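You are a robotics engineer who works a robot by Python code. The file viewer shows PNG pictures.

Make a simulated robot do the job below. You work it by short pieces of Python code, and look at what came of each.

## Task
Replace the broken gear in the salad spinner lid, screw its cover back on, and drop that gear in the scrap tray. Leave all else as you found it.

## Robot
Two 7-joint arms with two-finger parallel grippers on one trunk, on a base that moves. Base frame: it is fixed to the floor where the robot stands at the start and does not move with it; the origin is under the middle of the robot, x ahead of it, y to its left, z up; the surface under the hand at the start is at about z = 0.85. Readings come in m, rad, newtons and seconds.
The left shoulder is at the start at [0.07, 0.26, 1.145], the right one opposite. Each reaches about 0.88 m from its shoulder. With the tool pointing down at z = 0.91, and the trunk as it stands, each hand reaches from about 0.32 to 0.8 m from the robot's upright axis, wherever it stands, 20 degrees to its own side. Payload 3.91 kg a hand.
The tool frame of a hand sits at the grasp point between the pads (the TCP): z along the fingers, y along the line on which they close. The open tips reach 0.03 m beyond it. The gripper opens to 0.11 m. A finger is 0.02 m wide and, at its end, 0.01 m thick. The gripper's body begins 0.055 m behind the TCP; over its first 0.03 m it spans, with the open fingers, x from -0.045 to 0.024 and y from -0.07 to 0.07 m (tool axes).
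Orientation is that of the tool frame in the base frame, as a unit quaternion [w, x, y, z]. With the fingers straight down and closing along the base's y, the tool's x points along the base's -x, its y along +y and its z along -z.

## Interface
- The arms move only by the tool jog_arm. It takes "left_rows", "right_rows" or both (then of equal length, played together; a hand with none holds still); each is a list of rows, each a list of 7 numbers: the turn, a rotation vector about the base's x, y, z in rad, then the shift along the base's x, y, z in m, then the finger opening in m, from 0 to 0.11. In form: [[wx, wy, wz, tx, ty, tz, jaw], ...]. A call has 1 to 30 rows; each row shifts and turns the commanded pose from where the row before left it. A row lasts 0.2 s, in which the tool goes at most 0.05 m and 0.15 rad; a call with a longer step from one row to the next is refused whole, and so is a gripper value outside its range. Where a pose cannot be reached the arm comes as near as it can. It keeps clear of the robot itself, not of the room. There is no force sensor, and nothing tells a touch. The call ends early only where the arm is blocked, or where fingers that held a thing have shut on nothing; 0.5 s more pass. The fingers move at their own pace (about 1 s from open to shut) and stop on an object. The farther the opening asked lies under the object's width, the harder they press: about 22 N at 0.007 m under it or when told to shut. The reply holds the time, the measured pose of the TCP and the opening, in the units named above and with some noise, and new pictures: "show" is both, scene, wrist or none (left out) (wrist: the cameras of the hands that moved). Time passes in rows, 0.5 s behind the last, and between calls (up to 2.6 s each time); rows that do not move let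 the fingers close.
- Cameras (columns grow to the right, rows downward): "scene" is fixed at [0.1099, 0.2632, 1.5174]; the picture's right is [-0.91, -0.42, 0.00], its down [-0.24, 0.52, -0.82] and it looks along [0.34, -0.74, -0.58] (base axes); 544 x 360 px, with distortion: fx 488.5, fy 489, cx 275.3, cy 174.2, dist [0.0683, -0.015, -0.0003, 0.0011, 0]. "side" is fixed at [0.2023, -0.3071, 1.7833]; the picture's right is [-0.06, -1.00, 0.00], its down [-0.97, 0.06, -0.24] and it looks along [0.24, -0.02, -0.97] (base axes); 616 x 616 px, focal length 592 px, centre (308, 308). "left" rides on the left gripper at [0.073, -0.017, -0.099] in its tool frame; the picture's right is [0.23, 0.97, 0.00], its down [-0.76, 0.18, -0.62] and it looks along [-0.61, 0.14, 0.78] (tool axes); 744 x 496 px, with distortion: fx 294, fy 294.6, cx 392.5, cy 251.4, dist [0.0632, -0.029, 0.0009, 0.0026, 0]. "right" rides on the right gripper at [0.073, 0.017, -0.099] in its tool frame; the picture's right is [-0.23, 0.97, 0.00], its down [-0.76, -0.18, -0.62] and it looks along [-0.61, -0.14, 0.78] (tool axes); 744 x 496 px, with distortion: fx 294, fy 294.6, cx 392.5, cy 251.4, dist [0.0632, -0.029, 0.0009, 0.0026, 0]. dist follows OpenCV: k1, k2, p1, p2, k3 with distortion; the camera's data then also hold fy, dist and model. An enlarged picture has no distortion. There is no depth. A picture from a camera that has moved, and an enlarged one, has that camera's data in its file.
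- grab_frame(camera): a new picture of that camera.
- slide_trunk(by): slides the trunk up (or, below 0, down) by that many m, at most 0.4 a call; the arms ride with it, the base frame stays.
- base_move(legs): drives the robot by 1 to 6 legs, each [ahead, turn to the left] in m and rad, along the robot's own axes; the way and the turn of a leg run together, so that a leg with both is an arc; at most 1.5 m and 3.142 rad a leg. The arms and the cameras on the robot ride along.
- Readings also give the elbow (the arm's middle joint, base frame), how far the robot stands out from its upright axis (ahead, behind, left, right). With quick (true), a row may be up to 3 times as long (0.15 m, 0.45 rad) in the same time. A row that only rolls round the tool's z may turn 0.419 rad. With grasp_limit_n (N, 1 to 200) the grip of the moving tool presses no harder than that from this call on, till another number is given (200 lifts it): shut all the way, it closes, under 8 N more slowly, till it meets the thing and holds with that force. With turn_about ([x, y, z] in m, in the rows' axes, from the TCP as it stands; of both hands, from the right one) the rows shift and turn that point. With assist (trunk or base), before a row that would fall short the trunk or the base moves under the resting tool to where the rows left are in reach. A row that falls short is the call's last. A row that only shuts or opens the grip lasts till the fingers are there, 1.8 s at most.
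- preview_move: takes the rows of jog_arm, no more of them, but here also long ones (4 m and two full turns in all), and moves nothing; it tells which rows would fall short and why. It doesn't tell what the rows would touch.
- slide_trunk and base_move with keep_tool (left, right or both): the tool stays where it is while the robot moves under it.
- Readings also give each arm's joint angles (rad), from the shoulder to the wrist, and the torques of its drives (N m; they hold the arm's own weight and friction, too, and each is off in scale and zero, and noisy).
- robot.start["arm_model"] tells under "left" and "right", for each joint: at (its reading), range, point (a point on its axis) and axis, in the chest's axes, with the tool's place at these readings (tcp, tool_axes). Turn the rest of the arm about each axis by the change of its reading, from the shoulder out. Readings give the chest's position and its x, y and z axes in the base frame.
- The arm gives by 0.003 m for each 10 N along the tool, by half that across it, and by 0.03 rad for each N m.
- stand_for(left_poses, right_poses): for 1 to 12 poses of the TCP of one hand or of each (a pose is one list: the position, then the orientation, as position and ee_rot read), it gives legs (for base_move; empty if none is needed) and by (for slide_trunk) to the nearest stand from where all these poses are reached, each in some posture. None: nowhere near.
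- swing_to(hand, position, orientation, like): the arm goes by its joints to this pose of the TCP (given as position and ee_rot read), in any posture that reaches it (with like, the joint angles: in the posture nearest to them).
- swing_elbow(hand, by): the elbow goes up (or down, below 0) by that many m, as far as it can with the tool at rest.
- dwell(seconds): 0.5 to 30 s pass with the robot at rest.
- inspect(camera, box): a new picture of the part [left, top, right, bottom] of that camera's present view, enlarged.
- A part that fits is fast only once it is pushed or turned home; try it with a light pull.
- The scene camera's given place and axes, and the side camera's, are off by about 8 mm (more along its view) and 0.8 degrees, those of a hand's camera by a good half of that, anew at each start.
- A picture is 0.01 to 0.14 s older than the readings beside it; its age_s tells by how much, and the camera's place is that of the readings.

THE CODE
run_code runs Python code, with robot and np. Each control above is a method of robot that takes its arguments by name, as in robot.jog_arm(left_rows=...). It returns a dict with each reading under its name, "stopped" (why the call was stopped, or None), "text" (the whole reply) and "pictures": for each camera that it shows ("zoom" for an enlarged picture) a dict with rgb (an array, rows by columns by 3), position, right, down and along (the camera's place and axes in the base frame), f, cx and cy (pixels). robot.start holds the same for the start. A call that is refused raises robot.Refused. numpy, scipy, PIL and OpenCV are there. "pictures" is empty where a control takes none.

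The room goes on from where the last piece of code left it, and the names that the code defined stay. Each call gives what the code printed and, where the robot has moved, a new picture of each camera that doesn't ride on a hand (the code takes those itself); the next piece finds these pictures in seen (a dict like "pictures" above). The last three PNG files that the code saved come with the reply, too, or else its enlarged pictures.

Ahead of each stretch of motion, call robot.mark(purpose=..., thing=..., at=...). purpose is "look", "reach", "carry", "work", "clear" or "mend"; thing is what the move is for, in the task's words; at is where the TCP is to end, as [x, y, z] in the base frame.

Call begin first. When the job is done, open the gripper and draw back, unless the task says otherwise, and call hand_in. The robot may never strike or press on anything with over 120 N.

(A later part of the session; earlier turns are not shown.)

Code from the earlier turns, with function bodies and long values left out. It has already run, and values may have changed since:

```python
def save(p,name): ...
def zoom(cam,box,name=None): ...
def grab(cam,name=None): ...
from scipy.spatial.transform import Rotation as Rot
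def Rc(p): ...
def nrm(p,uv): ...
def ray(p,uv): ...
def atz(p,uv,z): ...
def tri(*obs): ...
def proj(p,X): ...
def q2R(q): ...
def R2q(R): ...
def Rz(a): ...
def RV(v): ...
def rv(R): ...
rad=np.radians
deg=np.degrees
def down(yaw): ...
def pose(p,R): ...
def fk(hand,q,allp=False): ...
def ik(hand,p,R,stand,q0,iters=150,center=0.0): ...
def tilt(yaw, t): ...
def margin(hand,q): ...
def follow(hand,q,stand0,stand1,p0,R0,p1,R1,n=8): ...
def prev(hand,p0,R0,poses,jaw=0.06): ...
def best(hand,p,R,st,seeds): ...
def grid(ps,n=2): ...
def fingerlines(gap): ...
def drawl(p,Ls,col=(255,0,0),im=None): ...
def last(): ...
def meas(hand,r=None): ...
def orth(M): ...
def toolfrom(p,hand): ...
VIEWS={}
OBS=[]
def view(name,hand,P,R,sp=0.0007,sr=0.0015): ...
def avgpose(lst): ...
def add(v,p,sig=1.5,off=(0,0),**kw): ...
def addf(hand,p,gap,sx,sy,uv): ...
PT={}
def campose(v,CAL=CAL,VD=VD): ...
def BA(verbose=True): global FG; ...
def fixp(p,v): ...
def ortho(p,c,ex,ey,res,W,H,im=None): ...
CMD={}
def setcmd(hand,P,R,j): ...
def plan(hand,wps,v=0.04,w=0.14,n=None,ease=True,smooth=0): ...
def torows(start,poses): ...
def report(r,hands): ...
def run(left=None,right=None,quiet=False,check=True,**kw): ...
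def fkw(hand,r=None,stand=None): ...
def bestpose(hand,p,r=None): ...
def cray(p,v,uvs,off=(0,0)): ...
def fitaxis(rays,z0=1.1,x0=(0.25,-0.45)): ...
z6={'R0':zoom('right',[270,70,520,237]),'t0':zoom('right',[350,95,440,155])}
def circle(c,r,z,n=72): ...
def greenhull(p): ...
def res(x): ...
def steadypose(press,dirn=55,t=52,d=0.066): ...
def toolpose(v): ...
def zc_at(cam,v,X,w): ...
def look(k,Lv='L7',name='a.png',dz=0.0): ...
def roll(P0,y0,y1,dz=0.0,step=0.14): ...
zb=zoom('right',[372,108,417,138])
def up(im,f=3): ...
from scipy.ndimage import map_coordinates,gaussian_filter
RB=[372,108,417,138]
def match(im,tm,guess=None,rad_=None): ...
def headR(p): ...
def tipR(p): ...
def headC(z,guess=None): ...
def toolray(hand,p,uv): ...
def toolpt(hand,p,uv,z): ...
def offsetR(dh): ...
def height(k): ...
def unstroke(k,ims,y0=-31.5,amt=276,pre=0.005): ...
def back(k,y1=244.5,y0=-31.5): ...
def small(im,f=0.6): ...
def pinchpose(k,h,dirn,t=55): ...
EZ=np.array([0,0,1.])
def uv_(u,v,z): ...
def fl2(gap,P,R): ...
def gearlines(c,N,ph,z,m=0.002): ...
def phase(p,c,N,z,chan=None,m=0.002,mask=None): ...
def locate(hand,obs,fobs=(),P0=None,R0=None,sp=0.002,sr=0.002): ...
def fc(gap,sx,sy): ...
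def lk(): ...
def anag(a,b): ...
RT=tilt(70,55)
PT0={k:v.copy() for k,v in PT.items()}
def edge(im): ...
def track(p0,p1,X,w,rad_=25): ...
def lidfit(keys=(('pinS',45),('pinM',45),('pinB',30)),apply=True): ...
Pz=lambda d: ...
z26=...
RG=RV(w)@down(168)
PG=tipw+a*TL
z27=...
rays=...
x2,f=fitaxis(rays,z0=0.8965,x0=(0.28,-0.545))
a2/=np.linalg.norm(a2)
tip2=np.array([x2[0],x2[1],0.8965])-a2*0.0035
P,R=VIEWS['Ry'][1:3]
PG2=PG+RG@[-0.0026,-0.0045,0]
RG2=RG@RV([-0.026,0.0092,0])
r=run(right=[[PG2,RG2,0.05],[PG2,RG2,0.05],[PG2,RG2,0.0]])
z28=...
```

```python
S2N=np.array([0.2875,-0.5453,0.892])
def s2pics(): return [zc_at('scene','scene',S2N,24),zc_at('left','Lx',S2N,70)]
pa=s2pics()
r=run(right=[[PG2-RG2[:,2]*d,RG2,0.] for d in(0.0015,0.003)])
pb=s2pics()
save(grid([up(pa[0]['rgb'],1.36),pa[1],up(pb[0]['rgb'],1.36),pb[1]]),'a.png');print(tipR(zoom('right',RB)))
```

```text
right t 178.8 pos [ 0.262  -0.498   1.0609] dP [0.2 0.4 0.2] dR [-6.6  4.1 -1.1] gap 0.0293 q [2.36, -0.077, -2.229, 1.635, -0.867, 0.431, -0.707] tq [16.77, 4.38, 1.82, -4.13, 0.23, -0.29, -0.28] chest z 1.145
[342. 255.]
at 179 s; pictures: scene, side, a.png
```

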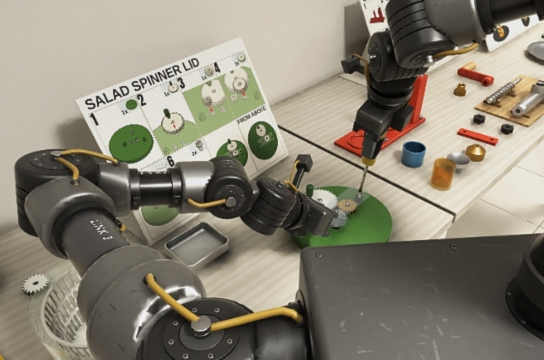

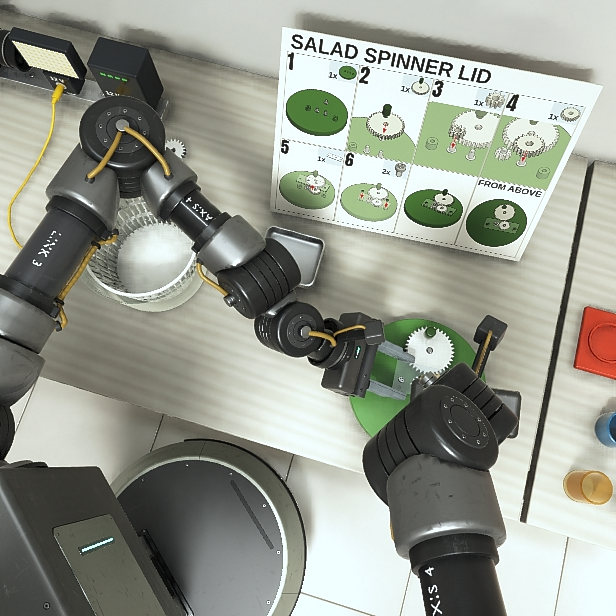

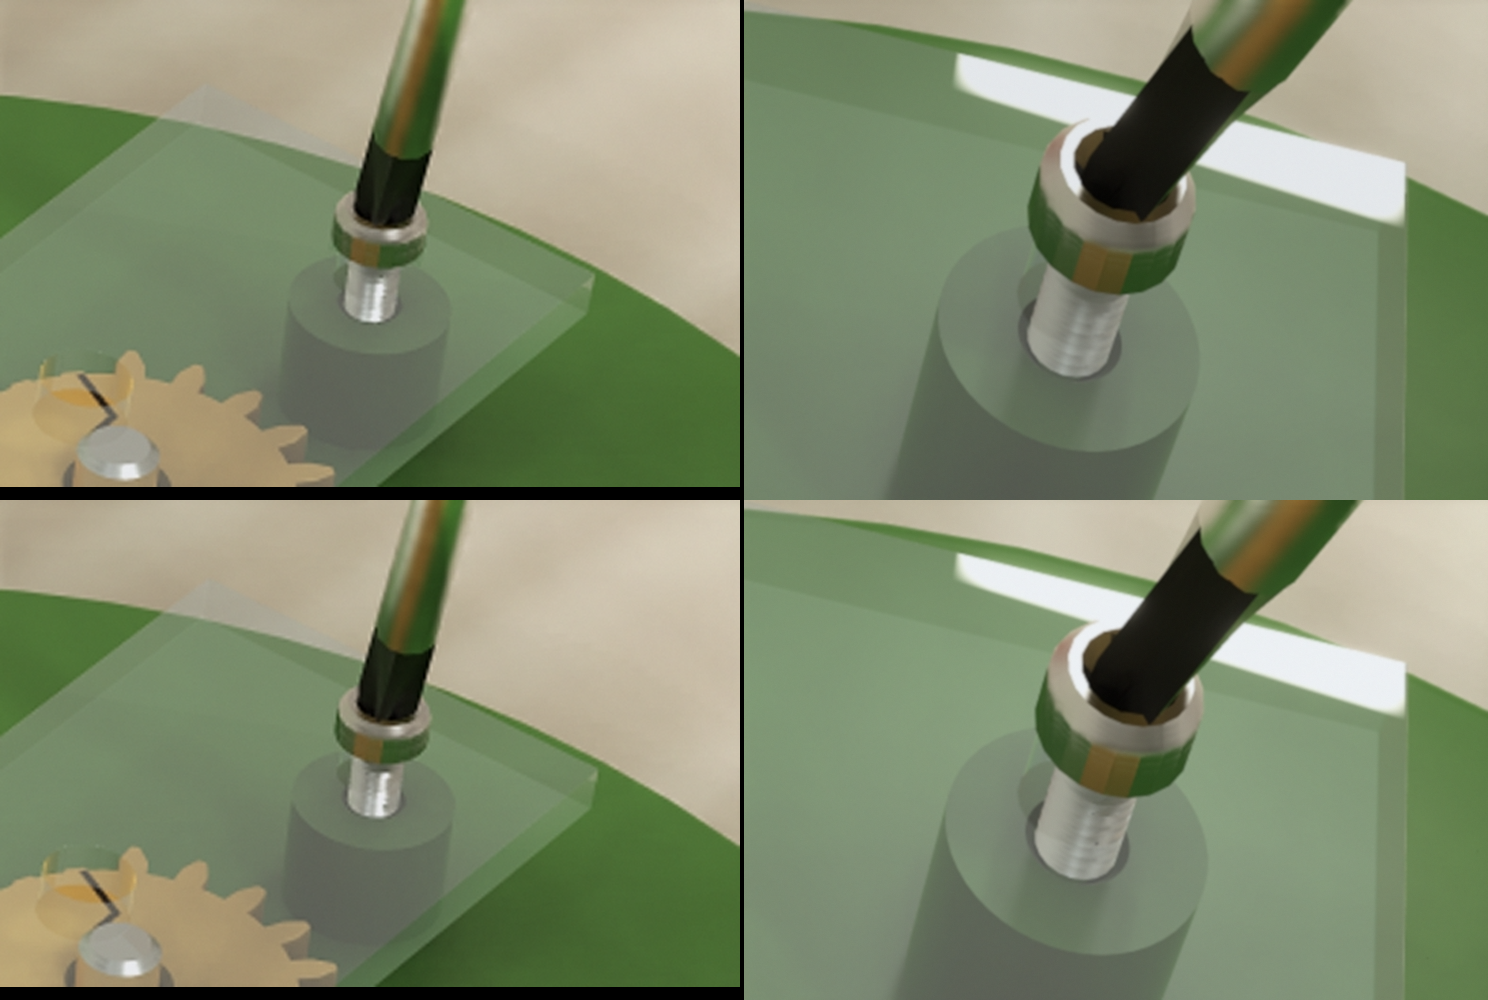

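```python
TIP=np.array([0.0005,-0.0010,0.1728]);PV=TIP-[0,0,0.0015]
piv=PG2+RG2@PV
Rv=down(168)
ps=[]
for s in np.linspace(0,1,9)[1:]:
    R=RV(rv(Rv@RG2.T)*s)@RG2;ps.append([piv+[0,0,0.0005]-R@PV,R,0.])
r=run(right=ps)
pa=s2pics()
r=run(right=[[CMD['right'][0]+[0,0,d],Rv,0.] for d in(0.0015,0.003)])
pb=s2pics()
save(grid([up(pa[0]['rgb'],1.36),pa[1],up(pb[0]['rgb'],1.36),pb[1]]),'a.png');p=zoom('right',RB);print(tipR(p));save(p,'b.png')
```

```text
right t 180.7 pos [ 0.2861 -0.5429  1.067 ] dP [-0.7  2.7  0.5] dR [ 0.2  2.  -3. ] gap 0.0293 q [2.196, -0.218, -2.396, 1.03, -1.007, 0.997, -1.127] tq [18.64, 4.2, 0.33, -3.55, 0.51, -0.33, -0.29] chest z 1.1459
right t 181.4 pos [ 0.2871 -0.5451  1.0689] dP [ 0.3  0.5 -0.6] dR [-2.   0.2 -3. ] gap 0.0293 q [2.199, -0.223, -2.405, 1.019, -1.005, 1.011, -1.133] tq [19.55, 4.97, 0.43, -3.69, 0.1, -0.17, -0.38] chest z 1.1459
[349. 245.]
at 181 s; pictures: scene, side, a.png, b.png
```

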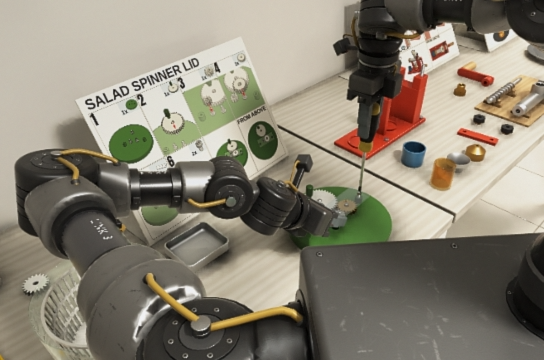

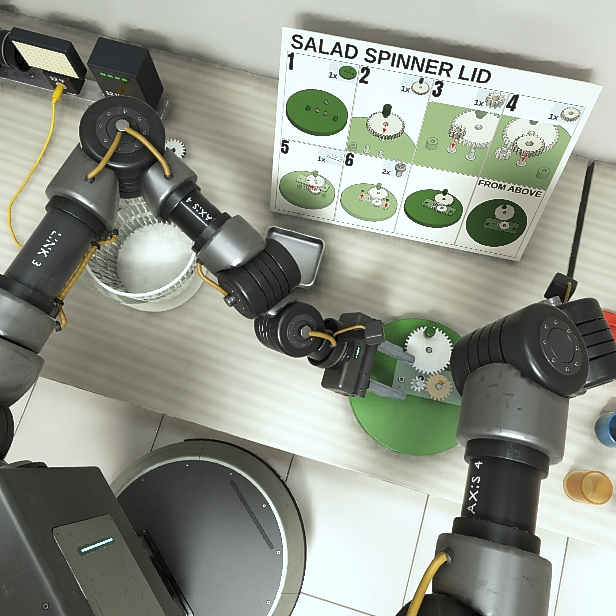

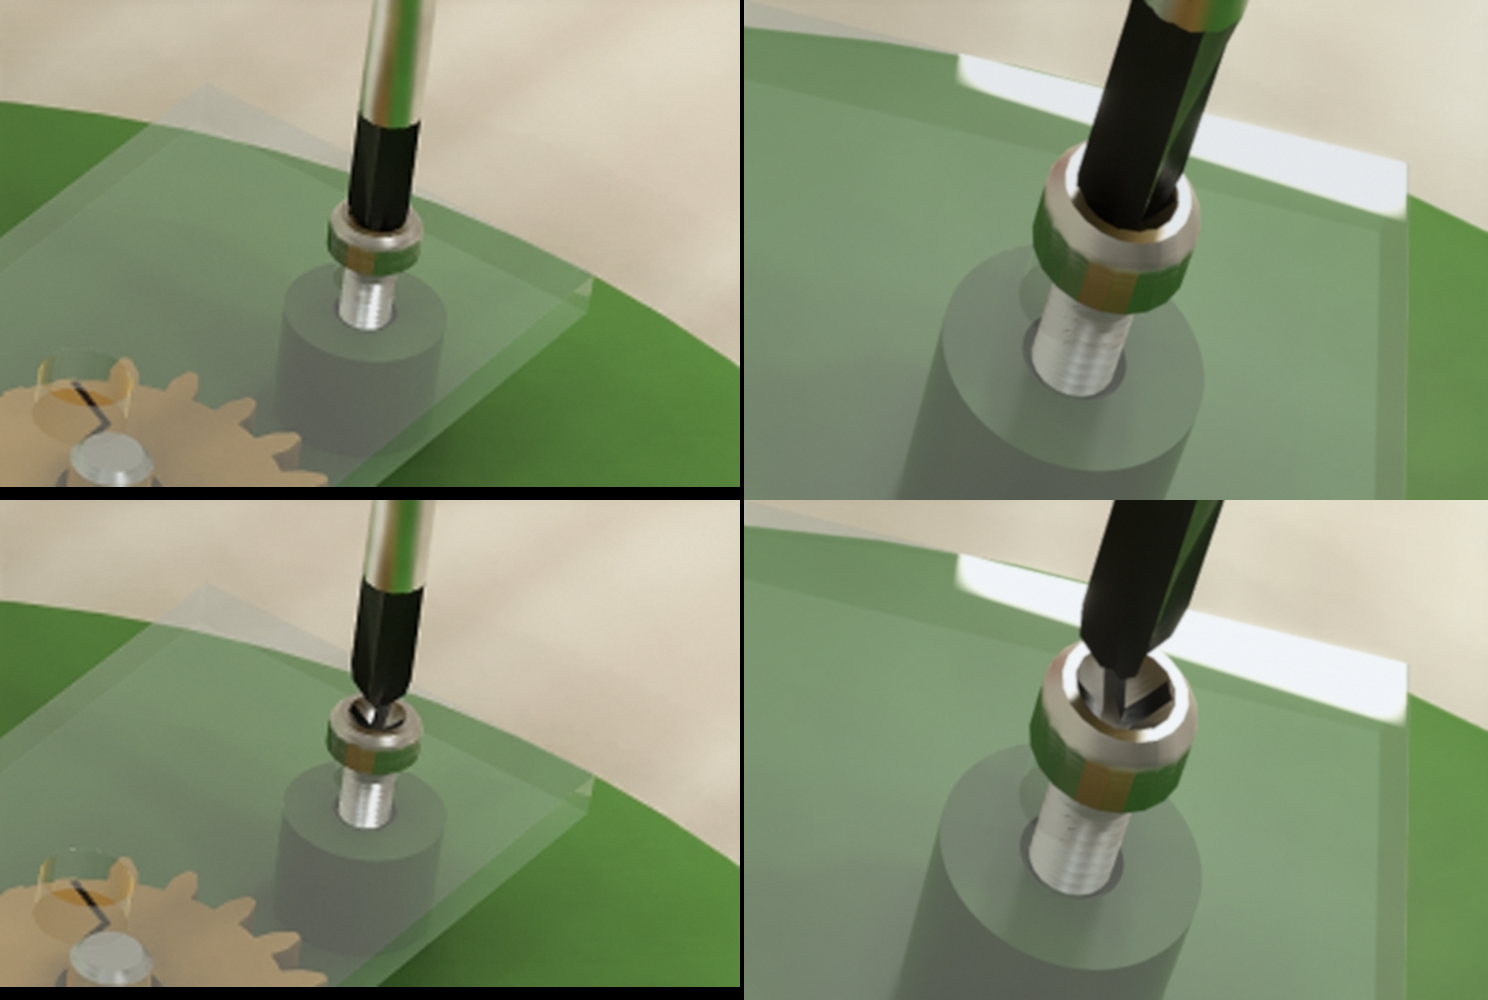

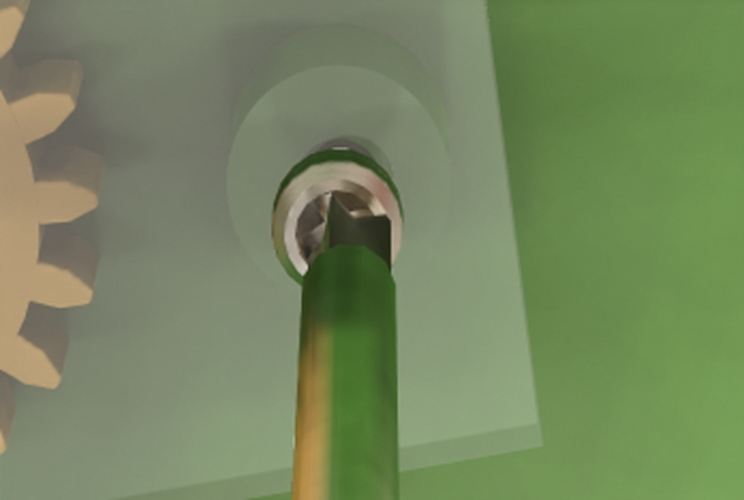

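```python
print('left rot',rv(meas('left')[1]@RT.T))
z29={'C':zoom('scene',[325,178,381,215]),'R':zoom('right',[240,50,450,190]),'L':zoom('left',[330,40,480,170]),'L2':zoom('left',[300,150,480,270]),'S':zoom('side',[380,320,485,425])}
save(grid([z29['C'],z29['R'],z29['L'],z29['L2']]),'a.png');save(z29['S'],'b.png')
```

```text
left rot [0.0091 0.001  0.0033]
at 181 s; pictures: a.png, b.png
```

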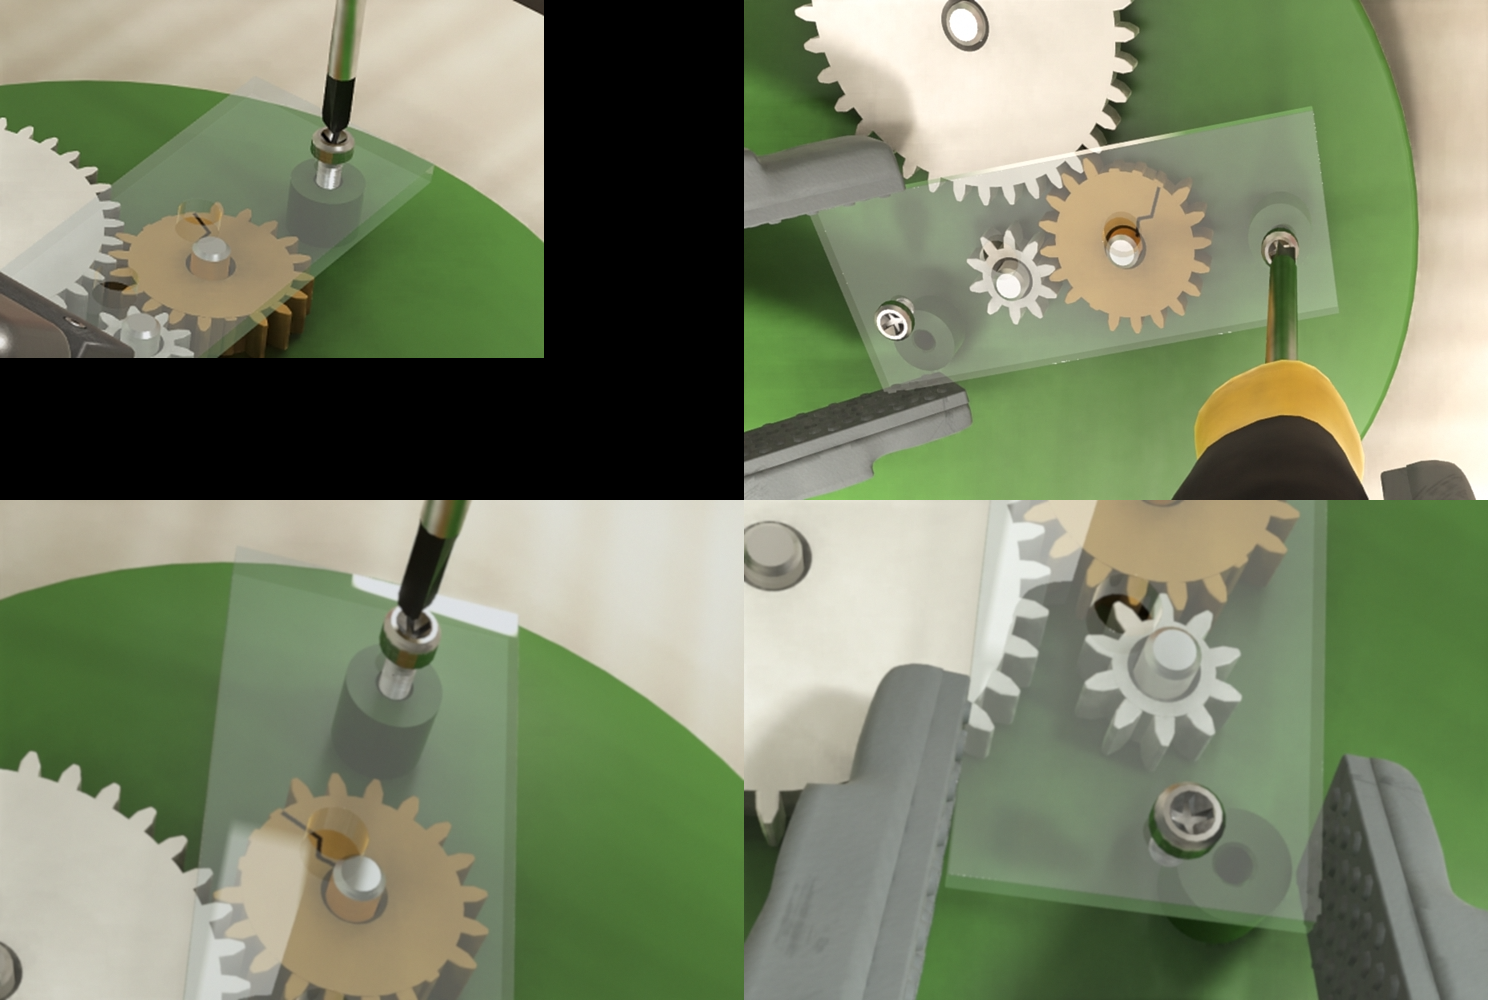

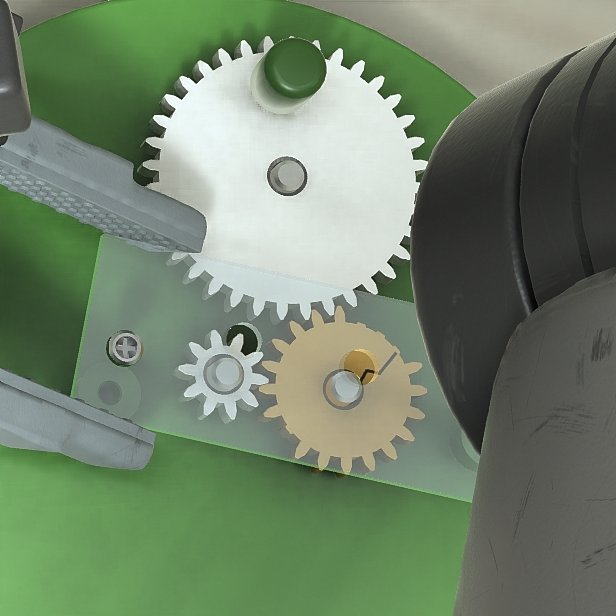

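```python
view('Rz','right',*avgpose([meas('right'),toolfrom(z29['R'],'right'),CMD['right'][:2]]),0.001,0.003);view('Lx','left',*VIEWS['Lx'][1:3],0.001,0.003)
PTs={k:v.copy() for k,v in PT.items()};PT.update({k:v.copy() for k,v in PT0.items()})
add('scene',z29['C'],ns2=(333,137),npM=(212,246),npS=(141,323),nc3=(434,165),nc4=(256,75),nb2=(328,181))
add('Rz',z29['R'],off=(744,0),npM=(1122,252),npS=(1008,286),npB=(963,25),nc3=(1339,313),nc4=(1312,111),nc2=(885,392),ns1=(893,323),nb1=(924,341),ns2=(1281,250))
add('Lx',z29['L'],off=(0,500),ns2=(413,626),npM=(362,873),nc3=(519,615),nc4=(235,547),nb2=(393,683))
add('Lx',z29['L2'],off=(744,500),npS=(1175,650),npB=(770,549),ns1=(1192,814),nb1=(1234,863),nc1=(948,875),nc2=(1321,920))
add('side',z29['S'],npS=(227,374),npM=(347,386),npB=(288,174),ns1=(126,348),nb1=(112,393),nc2=(76,399))
sd=BA(False)
for k in('ns1','ns2','nb1','nb2','npS','npM','npB','nc1','nc2','nc3','nc4'):print(k,PT[k])
def kabsch(A,B):
    A=np.array(A);B=np.array(B);R=Rot.align_vectors(B-B.mean(0),A-A.mean(0))[0].as_matrix();t=B.mean(0)-R@A.mean(0);return R,t,np.round((A@R.T+t-B)*1e3,2)
Rc_,tc_,e=kabsch([PT[k] for k in('c1','c2','c3','c4')],[PT['n'+k] for k in('c1','c2','c3','c4')]);print(deg(rv(Rc_)),e,'s2 rel cover',PT['ns2']-(Rc_@PT['s2']+tc_),'s1 rel cover',PT['ns1']-(Rc_@PT['s1']+tc_))
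Rl_,tl_,e=kabsch([PT['pinS'],PT['pinM'],PT['pinB'],PT['s1']-EZ*0.0077,PT['s2']-EZ*0.0077],[PT[k] for k in('npS','npM','npB','nb1','nb2')]);print(deg(rv(Rl_)),e)
print({k:np.round((PT[k]-PT0[k])*1e3,2) for k in('s1','pinS','gear')})
PT0.update({k:PT[k].copy() for k in PT0})
```

```text
ns1 [ 0.3143 -0.4513  0.8998]
ns2 [ 0.2878 -0.5448  0.8955]
nb1 [ 0.3051 -0.4486  0.8844]
nb2 [ 0.2877 -0.5454  0.8834]
npS [ 0.3077 -0.4781  0.888 ]
npM [ 0.3023 -0.5082  0.8881]
npB [ 0.3583 -0.5001  0.8851]
nc1 [ 2.2885  5.2522 20.742 ]
nc2 [ 0.3009 -0.4366  0.8981]
nc3 [ 0.2668 -0.5511  0.8906]
nc4 [ 0.311  -0.5637  0.8917]
[ 27.3573 -78.7983 -23.3302] [[ -1490.47  -4308.95 -14825.23]
 [   490.52   1416.1    4991.61]
 [   518.81   1458.35   4903.72]
 [   481.15   1434.51   4929.9 ]] s2 rel cover [-0.4969 -1.4434 -4.9192] s1 rel cover [-0.4754 -1.4089 -4.9928]
[ 0.3405 -0.9908 10.0122] [[ 0.02 -0.29 -0.64]
 [ 0.1  -0.14 -0.96]
 [-0.13 -0.16  0.21]
 [-0.18  0.09  0.69]
 [ 0.18  0.5   0.7 ]]
{'s1': array([0.  , 0.06, 0.1 ]), 'pinS': array([0.01, 0.06, 0.11]), 'gear': array([-0.22, -0.  ,  0.22])}
at 181 s; pictures: none, as the robot has not moved
```

```python
OBS[:]=[o for o in OBS if o[1]!='nc1'];PT.pop('nc1')
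add('scene',z29['C'],sig=2,tz=(336,131),kz=(341,73));add('Lx',z29['L'],sig=2,off=(0,500),tz=(415,615),kz=(439,527))
p=zoom('right',RB)
def tipR(p):
    im=gaussian_filter(p['rgb'].astype(float),(1.2,1.2,0));b=im[360:420,:,2].mean(0);g=np.gradient(b)
    xl=260+g[260:340].argmin();xr=360+g[360:440].argmax();xc=(xl+xr)/2+2
    c=(im[...,1]-im[...,0])[:,int(xc)-8:int(xc)+9].mean(1);g=np.gradient(c);return np.array([xc,215+g[215:320].argmax()])
t=tipR(p);print(t)
add('Rz',p,sig=4,kz=(t[0],t[1]+43))
sd=BA(False);P,R=toolpose('Rz');print(R.T@(PT['tz']-P),R.T@(PT['kz']-P),'vs cmd',CMD['right'][1].T@(PT['tz']-CMD['right'][0]),PT['tz']-PT['ns2'])
print(toolpt('right',p,t+[0,43],0.1576),toolpt('right',zb,(353.5,262+43),0.1576))
zz=zoom('right',[270,70,520,237]);save(grid([anag(z6['R'],zz),p]),'a.png')
```

```text
[349. 244.]
[ 0.0003 -0.0002  0.1728] [ 0.0009 -0.0003  0.158 ] vs cmd [ 0.0007 -0.0001  0.1728] [-0.0003 -0.0008  0.0012]
[ 0.001  -0.0002  0.1576] [-0.0001 -0.0002  0.1576]
at 181 s; pictures: a.png
```

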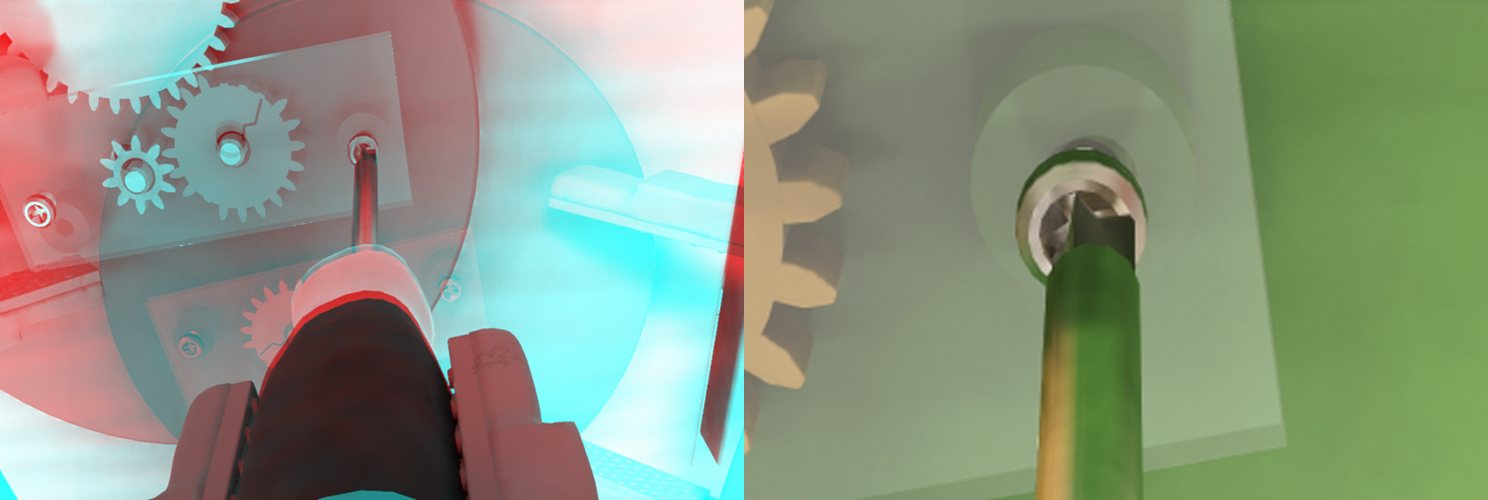

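```python
ECC=np.array([0.001,-0.0002,0])
def rolle(T,y0,y1,dz=0.0,step=0.14):
    n=int(np.ceil(abs(rad(y1-y0))/step));out=[]
    for i in range(1,n+1):
        R=down(y0+(y1-y0)*i/n);out.append([np.array(T)+[0,0,dz*i/n]-R@ECC,R,0.0])
    return out
def at(T,y): R=down(y);return [np.array(T)-R@ECC,R,0.0]
robot.mark(purpose='mend',thing='second cover screw',at=[0.2875,-0.545,1.063])
e,s,t,p=offsetR(0.0049);print(e,s)
T=CMD['right'][0]+Rv@ECC+e;T[2]=1.0629
Pl=CMD['left'][0]+[-0.0005,0.0012,-0.0015]
r=run(left=[[Pl,CMD['left'][1],0.0]],right=[at(T+[0,0,0.006],168),at(T+[0,0,0.003],166),at(T,165)])
pa=s2pics();ra=zoom('right',RB)
r=run(right=rolle(T,165,180,step=0.09))
pb=s2pics();rb=zoom('right',RB)
save(grid([up(pa[0]['rgb'],1.36),pa[1],up(pb[0]['rgb'],1.36),pb[1]]),'a.png');save(grid([ra,rb]),'b.png');print(tipR(ra),tipR(rb))
```

```text
[-0.001   0.0011  0.    ] 0.068056733234136
left t 182.8 pos [ 0.3242 -0.4345  0.9068] dP [-0.8  1.1  0.7] dR [-4.7 -1.1 -0.5] gap 0.0462 q [1.471, 0.665, -1.768, 2.103, -0.424, -0.567, -1.4] tq [23.24, 0.61, 9.45, 2.07, 2.08, 0.08, 0.01] chest z 1.1448
right t 182.8 pos [ 0.2863 -0.5431  1.0653] dP [0.4 1.4 2.4] dR [-4.2 -1.5  3.2] gap 0.0293 q [2.19, -0.215, -2.384, 1.028, -1.023, 0.986, -1.089] tq [15.16, 3.89, -0.31, -2.61, 0.23, -0.22, -0.38] chest z 1.1448
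right t 183.9 pos [ 0.2863 -0.5434  1.0652] dP [0.4 1.3 2.3] dR [ -4.  -8. -20.] gap 0.0294 q [2.197, -0.208, -2.382, 1.045, -1.002, 0.977, -1.307] tq [15.93, 3.44, -0.2, -2.33, 0.69, -0.18, -0.94] chest z 1.1451
[349. 243.] [350.5 252. ]
at 184 s; pictures: scene, side, a.png, b.png
```

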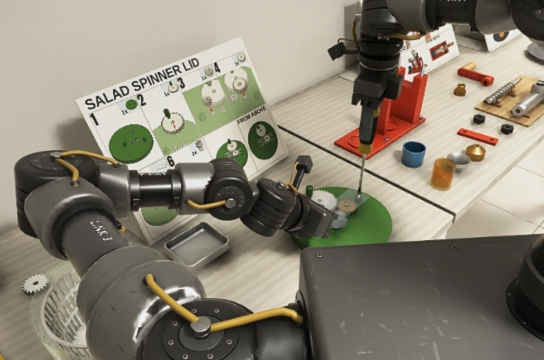

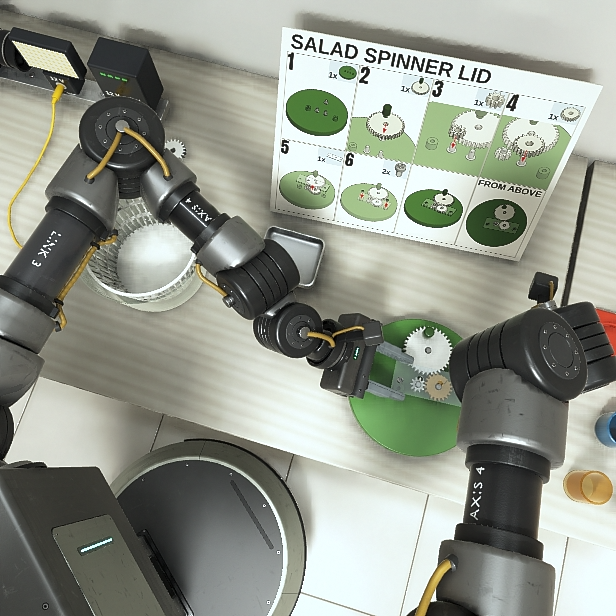

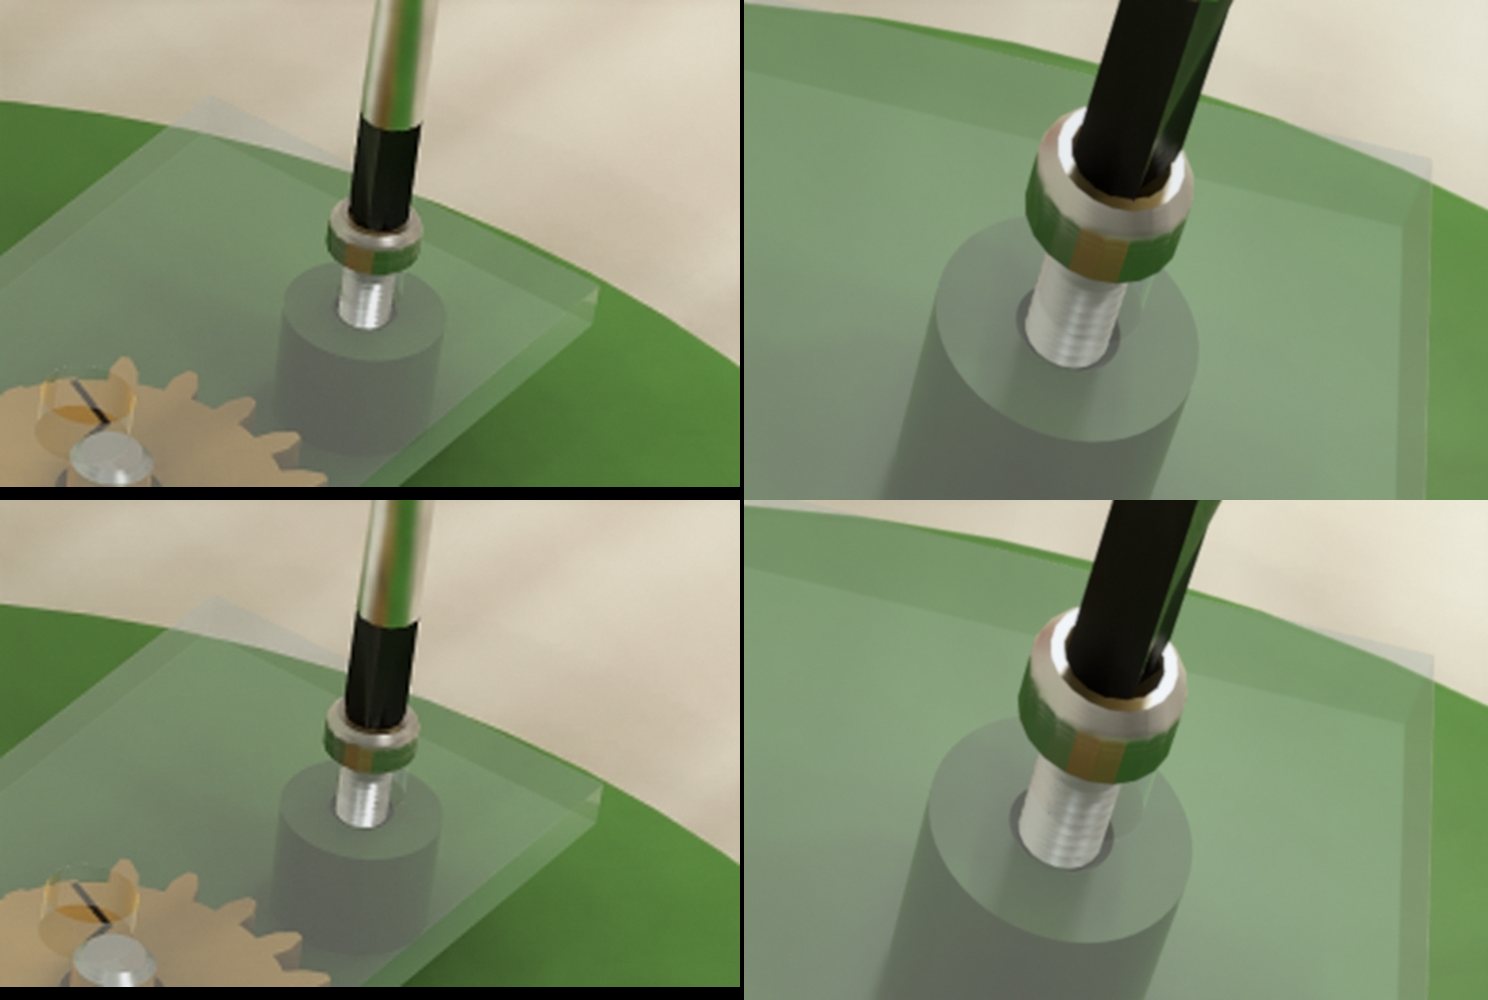

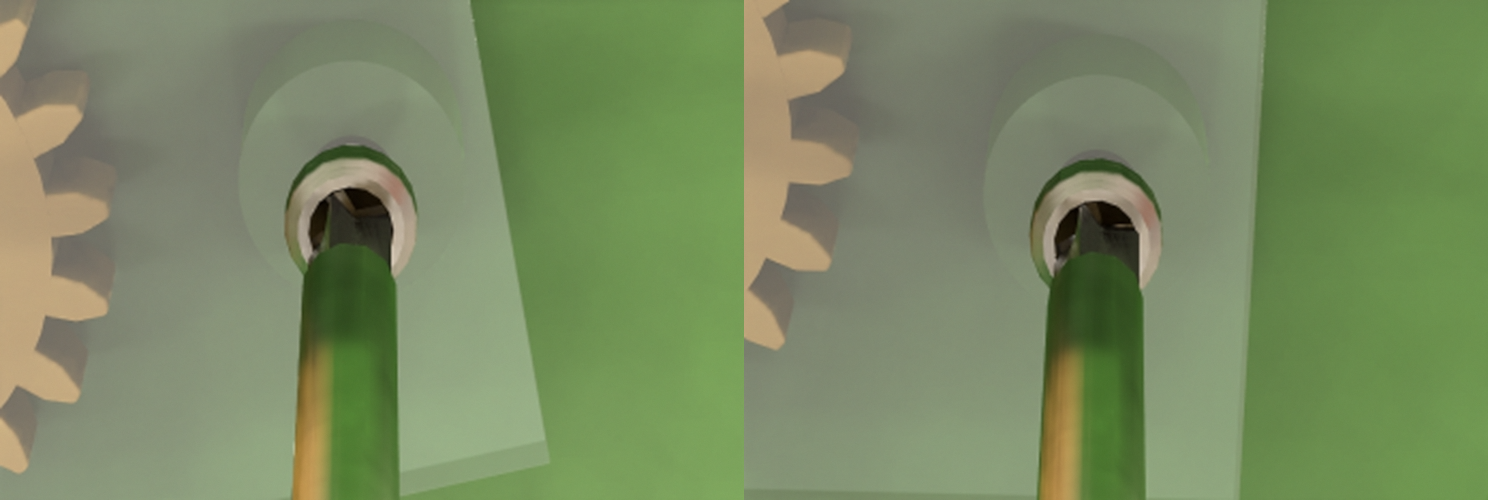

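```python
r=run(right=rolle(T,180,152,step=0.1,dz=0.0005));T=T+[0,0,0.0005]
pa=s2pics();ra=zoom('right',RB)
save(grid([up(pa[0]['rgb'],1.36),ra]),'a.png');print(tipR(ra))
```

```text
right t 185.3 pos [ 0.2869 -0.5439  1.0653] dP [1.  0.3 1.9] dR [-1.5 -5.8  4.1] gap 0.0293 q [2.155, -0.209, -2.307, 0.97, -1.164, 0.942, -0.97] tq [16.54, 3.48, 0.13, -3.08, -0.23, 0.07, -0.27] chest z 1.1452
[348.5 247. ]
at 185 s; pictures: scene, side, a.png
```

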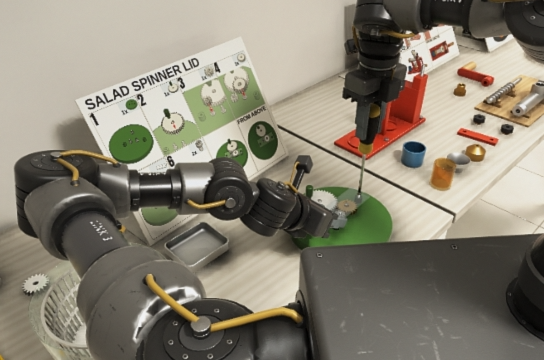

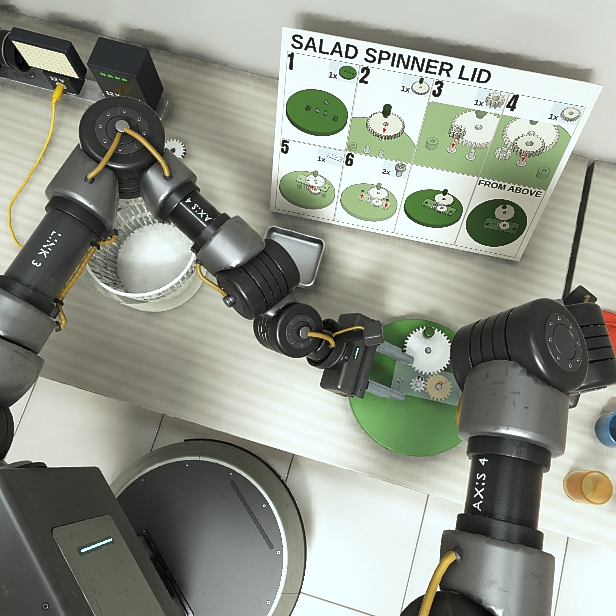

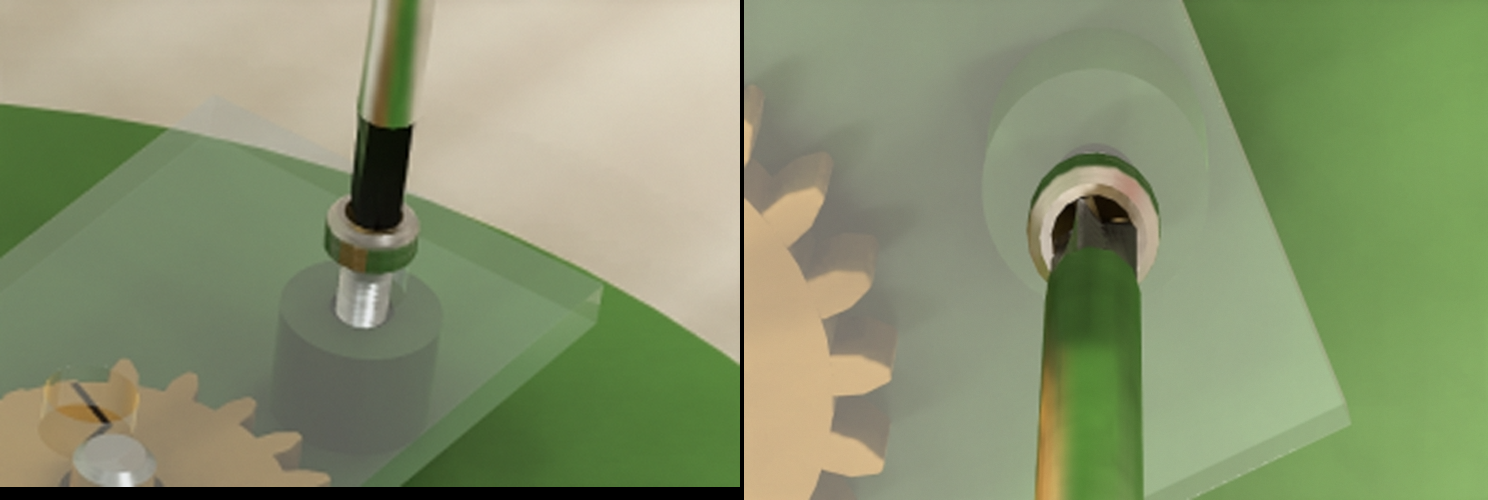

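```python
gp=PT['ns1'].copy()
def rotabout(pose_,w,c): return [c+RV(w)@(pose_[0]-c),RV(w)@pose_[1],pose_[2]]
r=run(left=[rotabout(CMD['left'],[0,0,rad(0.9)],gp)],right=rolle(T,152,-62,dz=-0.0005))
pa=s2pics();print(tipR(zoom('right',RB)))
r=run(right=rolle(T-[0,0,0.0005],-62,166,dz=0.0009));T=T+[0,0,0.0004]
pb=s2pics();print(tipR(zoom('right',RB)))
save(grid([up(pa[0]['rgb'],1.36),pa[1],up(pb[0]['rgb'],1.36),pb[1]]),'a.png')
```

```text
left t 191.1 pos [ 0.3246 -0.4349  0.907 ] dP [-0.2  0.5  0.9] dR [ 0.5  2.6 -0.9] gap 0.0458 q [1.475, 0.66, -1.768, 2.107, -0.435, -0.585, -1.377] tq [25.15, 1.1, 9.8, 1.35, 1.8, -0.3, 0.05] chest z 1.1451
right t 191.1 pos [ 0.2883 -0.5448  1.0667] dP [0.7 0.5 3.8] dR [-1.4 -6.2  2.6] gap 0.0293 q [2.114, -0.22, -2.241, 0.887, -1.297, 0.899, 2.653] tq [17.04, 4.5, 0.51, -2.02, -0.14, 0.09, -0.24] chest z 1.1451
[350.5 252. ]
right t 197.3 pos [ 0.2869 -0.545   1.0655] dP [ 1.  -0.5  1.7] dR [-2.5 -3.7 -8.3] gap 0.0293 q [2.213, -0.216, -2.428, 1.063, -0.927, 1.005, -1.025] tq [16.6, 4.59, -0.14, -2.85, 0.24, 0.15, -0.32] chest z 1.1454
[346. 245.]
at 197 s; pictures: scene, side, a.png
```

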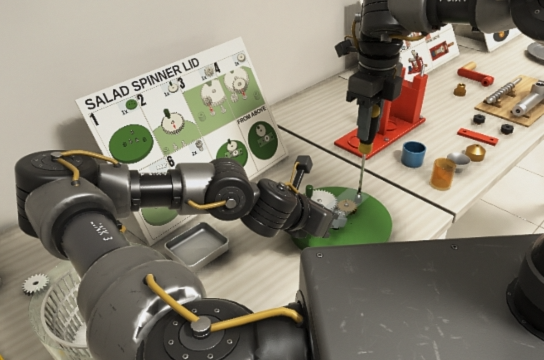

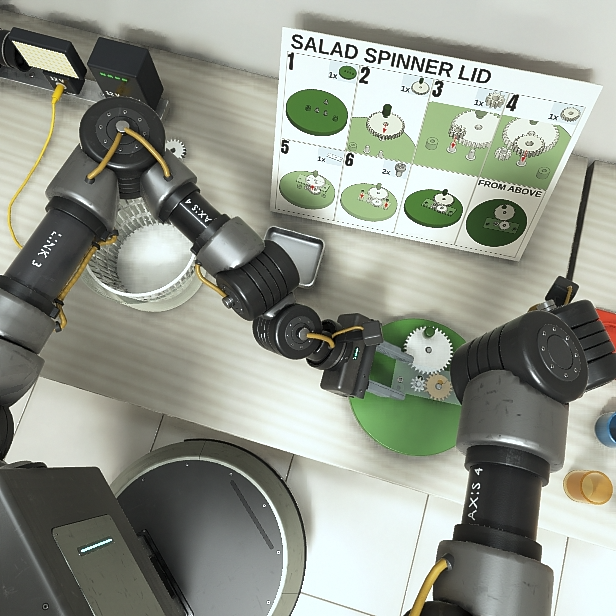

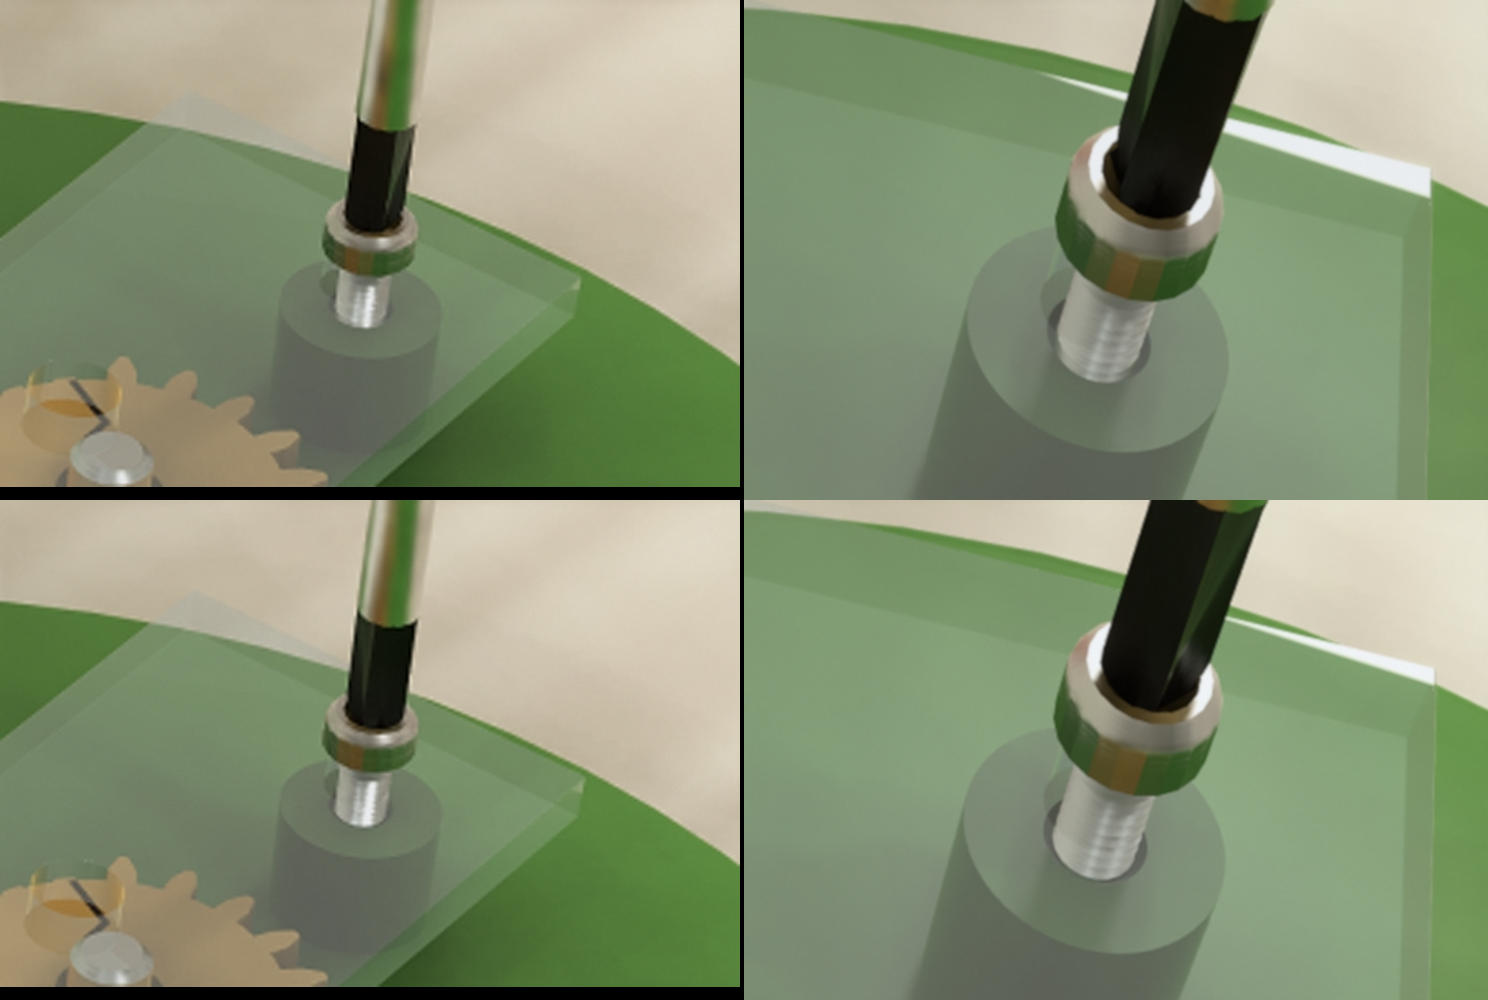

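```python
r=run(left=[rotabout(CMD['left'],[0,0,rad(-0.45)],gp)],right=rolle(T,166,179,step=0.12))
pa=s2pics();print(tipR(zoom('right',RB)))
save(grid([up(pa[0]['rgb'],1.36),pa[1]]),'a.png')
```

```text
left t 198.0 pos [ 0.3253 -0.4346  0.9054] dP [ 0.4  0.9 -0.7] dR [-7.2  2.6 -2.1] gap 0.0458 q [1.47, 0.665, -1.766, 2.105, -0.424, -0.574, -1.396] tq [23.13, 0.68, 8.9, 2.47, 1.78, -0.16, 0.01] chest z 1.1455
right t 198.0 pos [ 0.2868 -0.5447  1.0655] dP [0.9 0.  1.7] dR [-4.1 -8.  -8.5] gap 0.0293 q [2.215, -0.215, -2.428, 1.066, -0.923, 1.004, -1.25] tq [16.09, 3.59, -0.31, -3.32, 0.3, -0.02, -0.33] chest z 1.1455
[345.5 244. ]
at 198 s; pictures: scene, side, a.png
```

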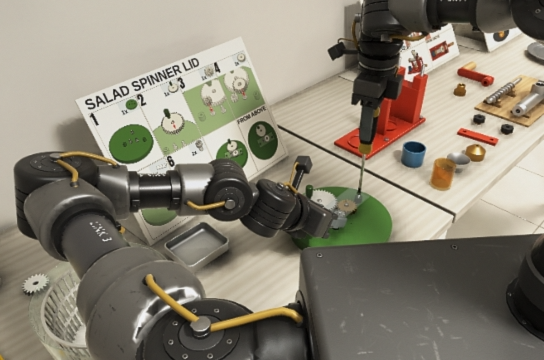

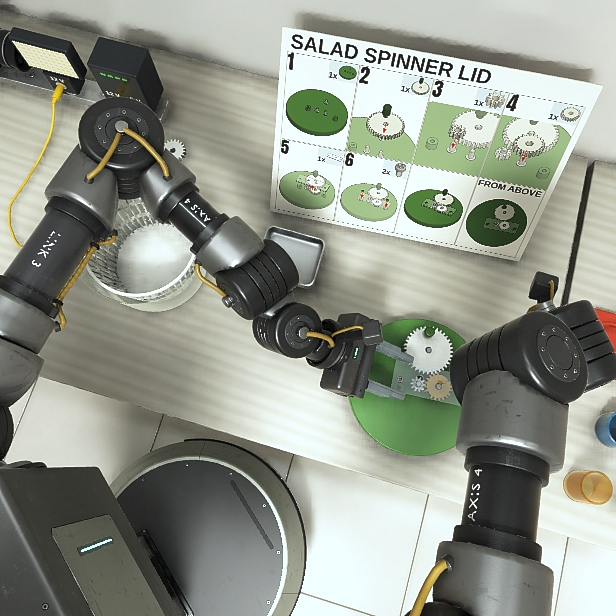

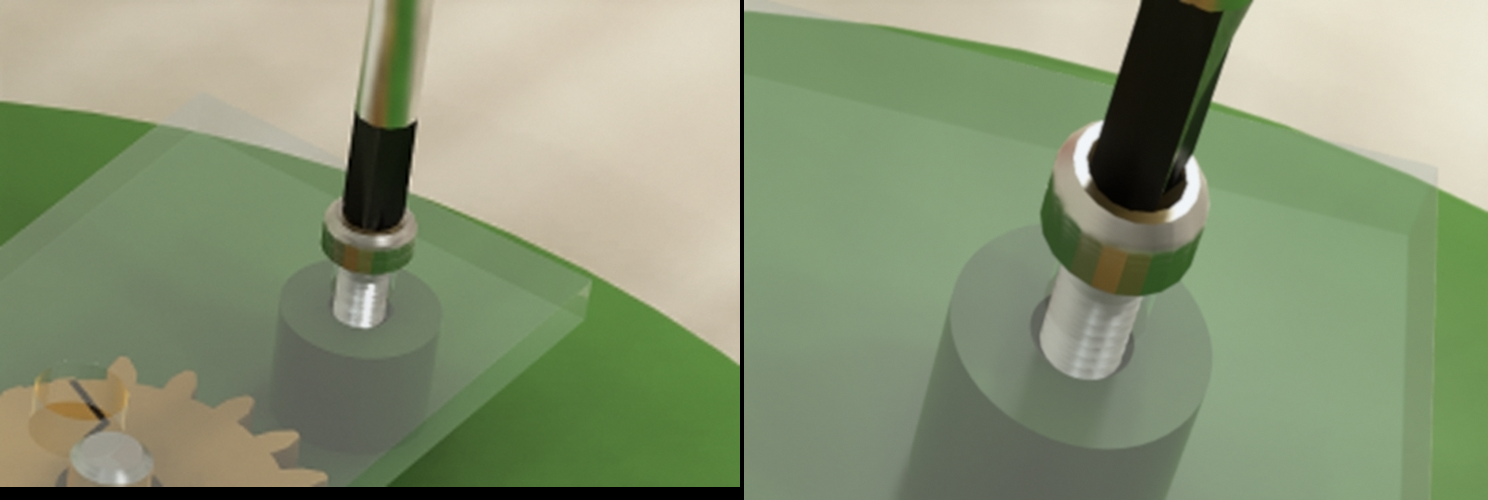

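```python
r=run(right=rolle(T,179,191,step=0.12))
assert r['right_joint torques'][6]>-0.55
Pl,Rl=CMD['left'][:2]
r=run(left=[[Pl+[0,0,d],Rl,0.] for d in(0.001,0.0025,0.004)],right=[at(T+[0,0,d],191) for d in(0.002,0.003,0.004)])
pa=s2pics();print(tipR(zoom('right',RB)))
save(grid([up(pa[0]['rgb'],1.36),pa[1]]),'a.png')
```

```text
right t 199.1 pos [ 0.2867 -0.545   1.0655] dP [ 0.7 -0.1  1.7] dR [-3.6 -4.4 -1.6] gap 0.0293 q [2.201, -0.211, -2.396, 1.047, -0.986, 0.988, -1.51] tq [15.54, 3.43, 0.24, -2.79, 0.16, 0.27, -0.34] chest z 1.1456
left t 200.8 pos [ 0.3264 -0.435   0.9105] dP [1.5 0.5 0.4] dR [ 1.2  3.1 -1.4] gap 0.0458 q [1.484, 0.663, -1.763, 2.11, -0.443, -0.571, -1.374] tq [26.01, 0.67, 10.46, 2.09, 2.49, -0.16, 0.02] chest z 1.1438
right t 200.8 pos [ 0.2867 -0.5447  1.0671] dP [ 0.7  0.2 -0.7] dR [-1.6 -4.2 -1.6] gap 0.0293 q [2.203, -0.215, -2.402, 1.042, -0.984, 0.998, -1.513] tq [19.05, 4.48, 0.12, -3.8, 0.14, 0.12, -0.33] chest z 1.1438
[346. 243.]
at 201 s; pictures: scene, side, a.png
```

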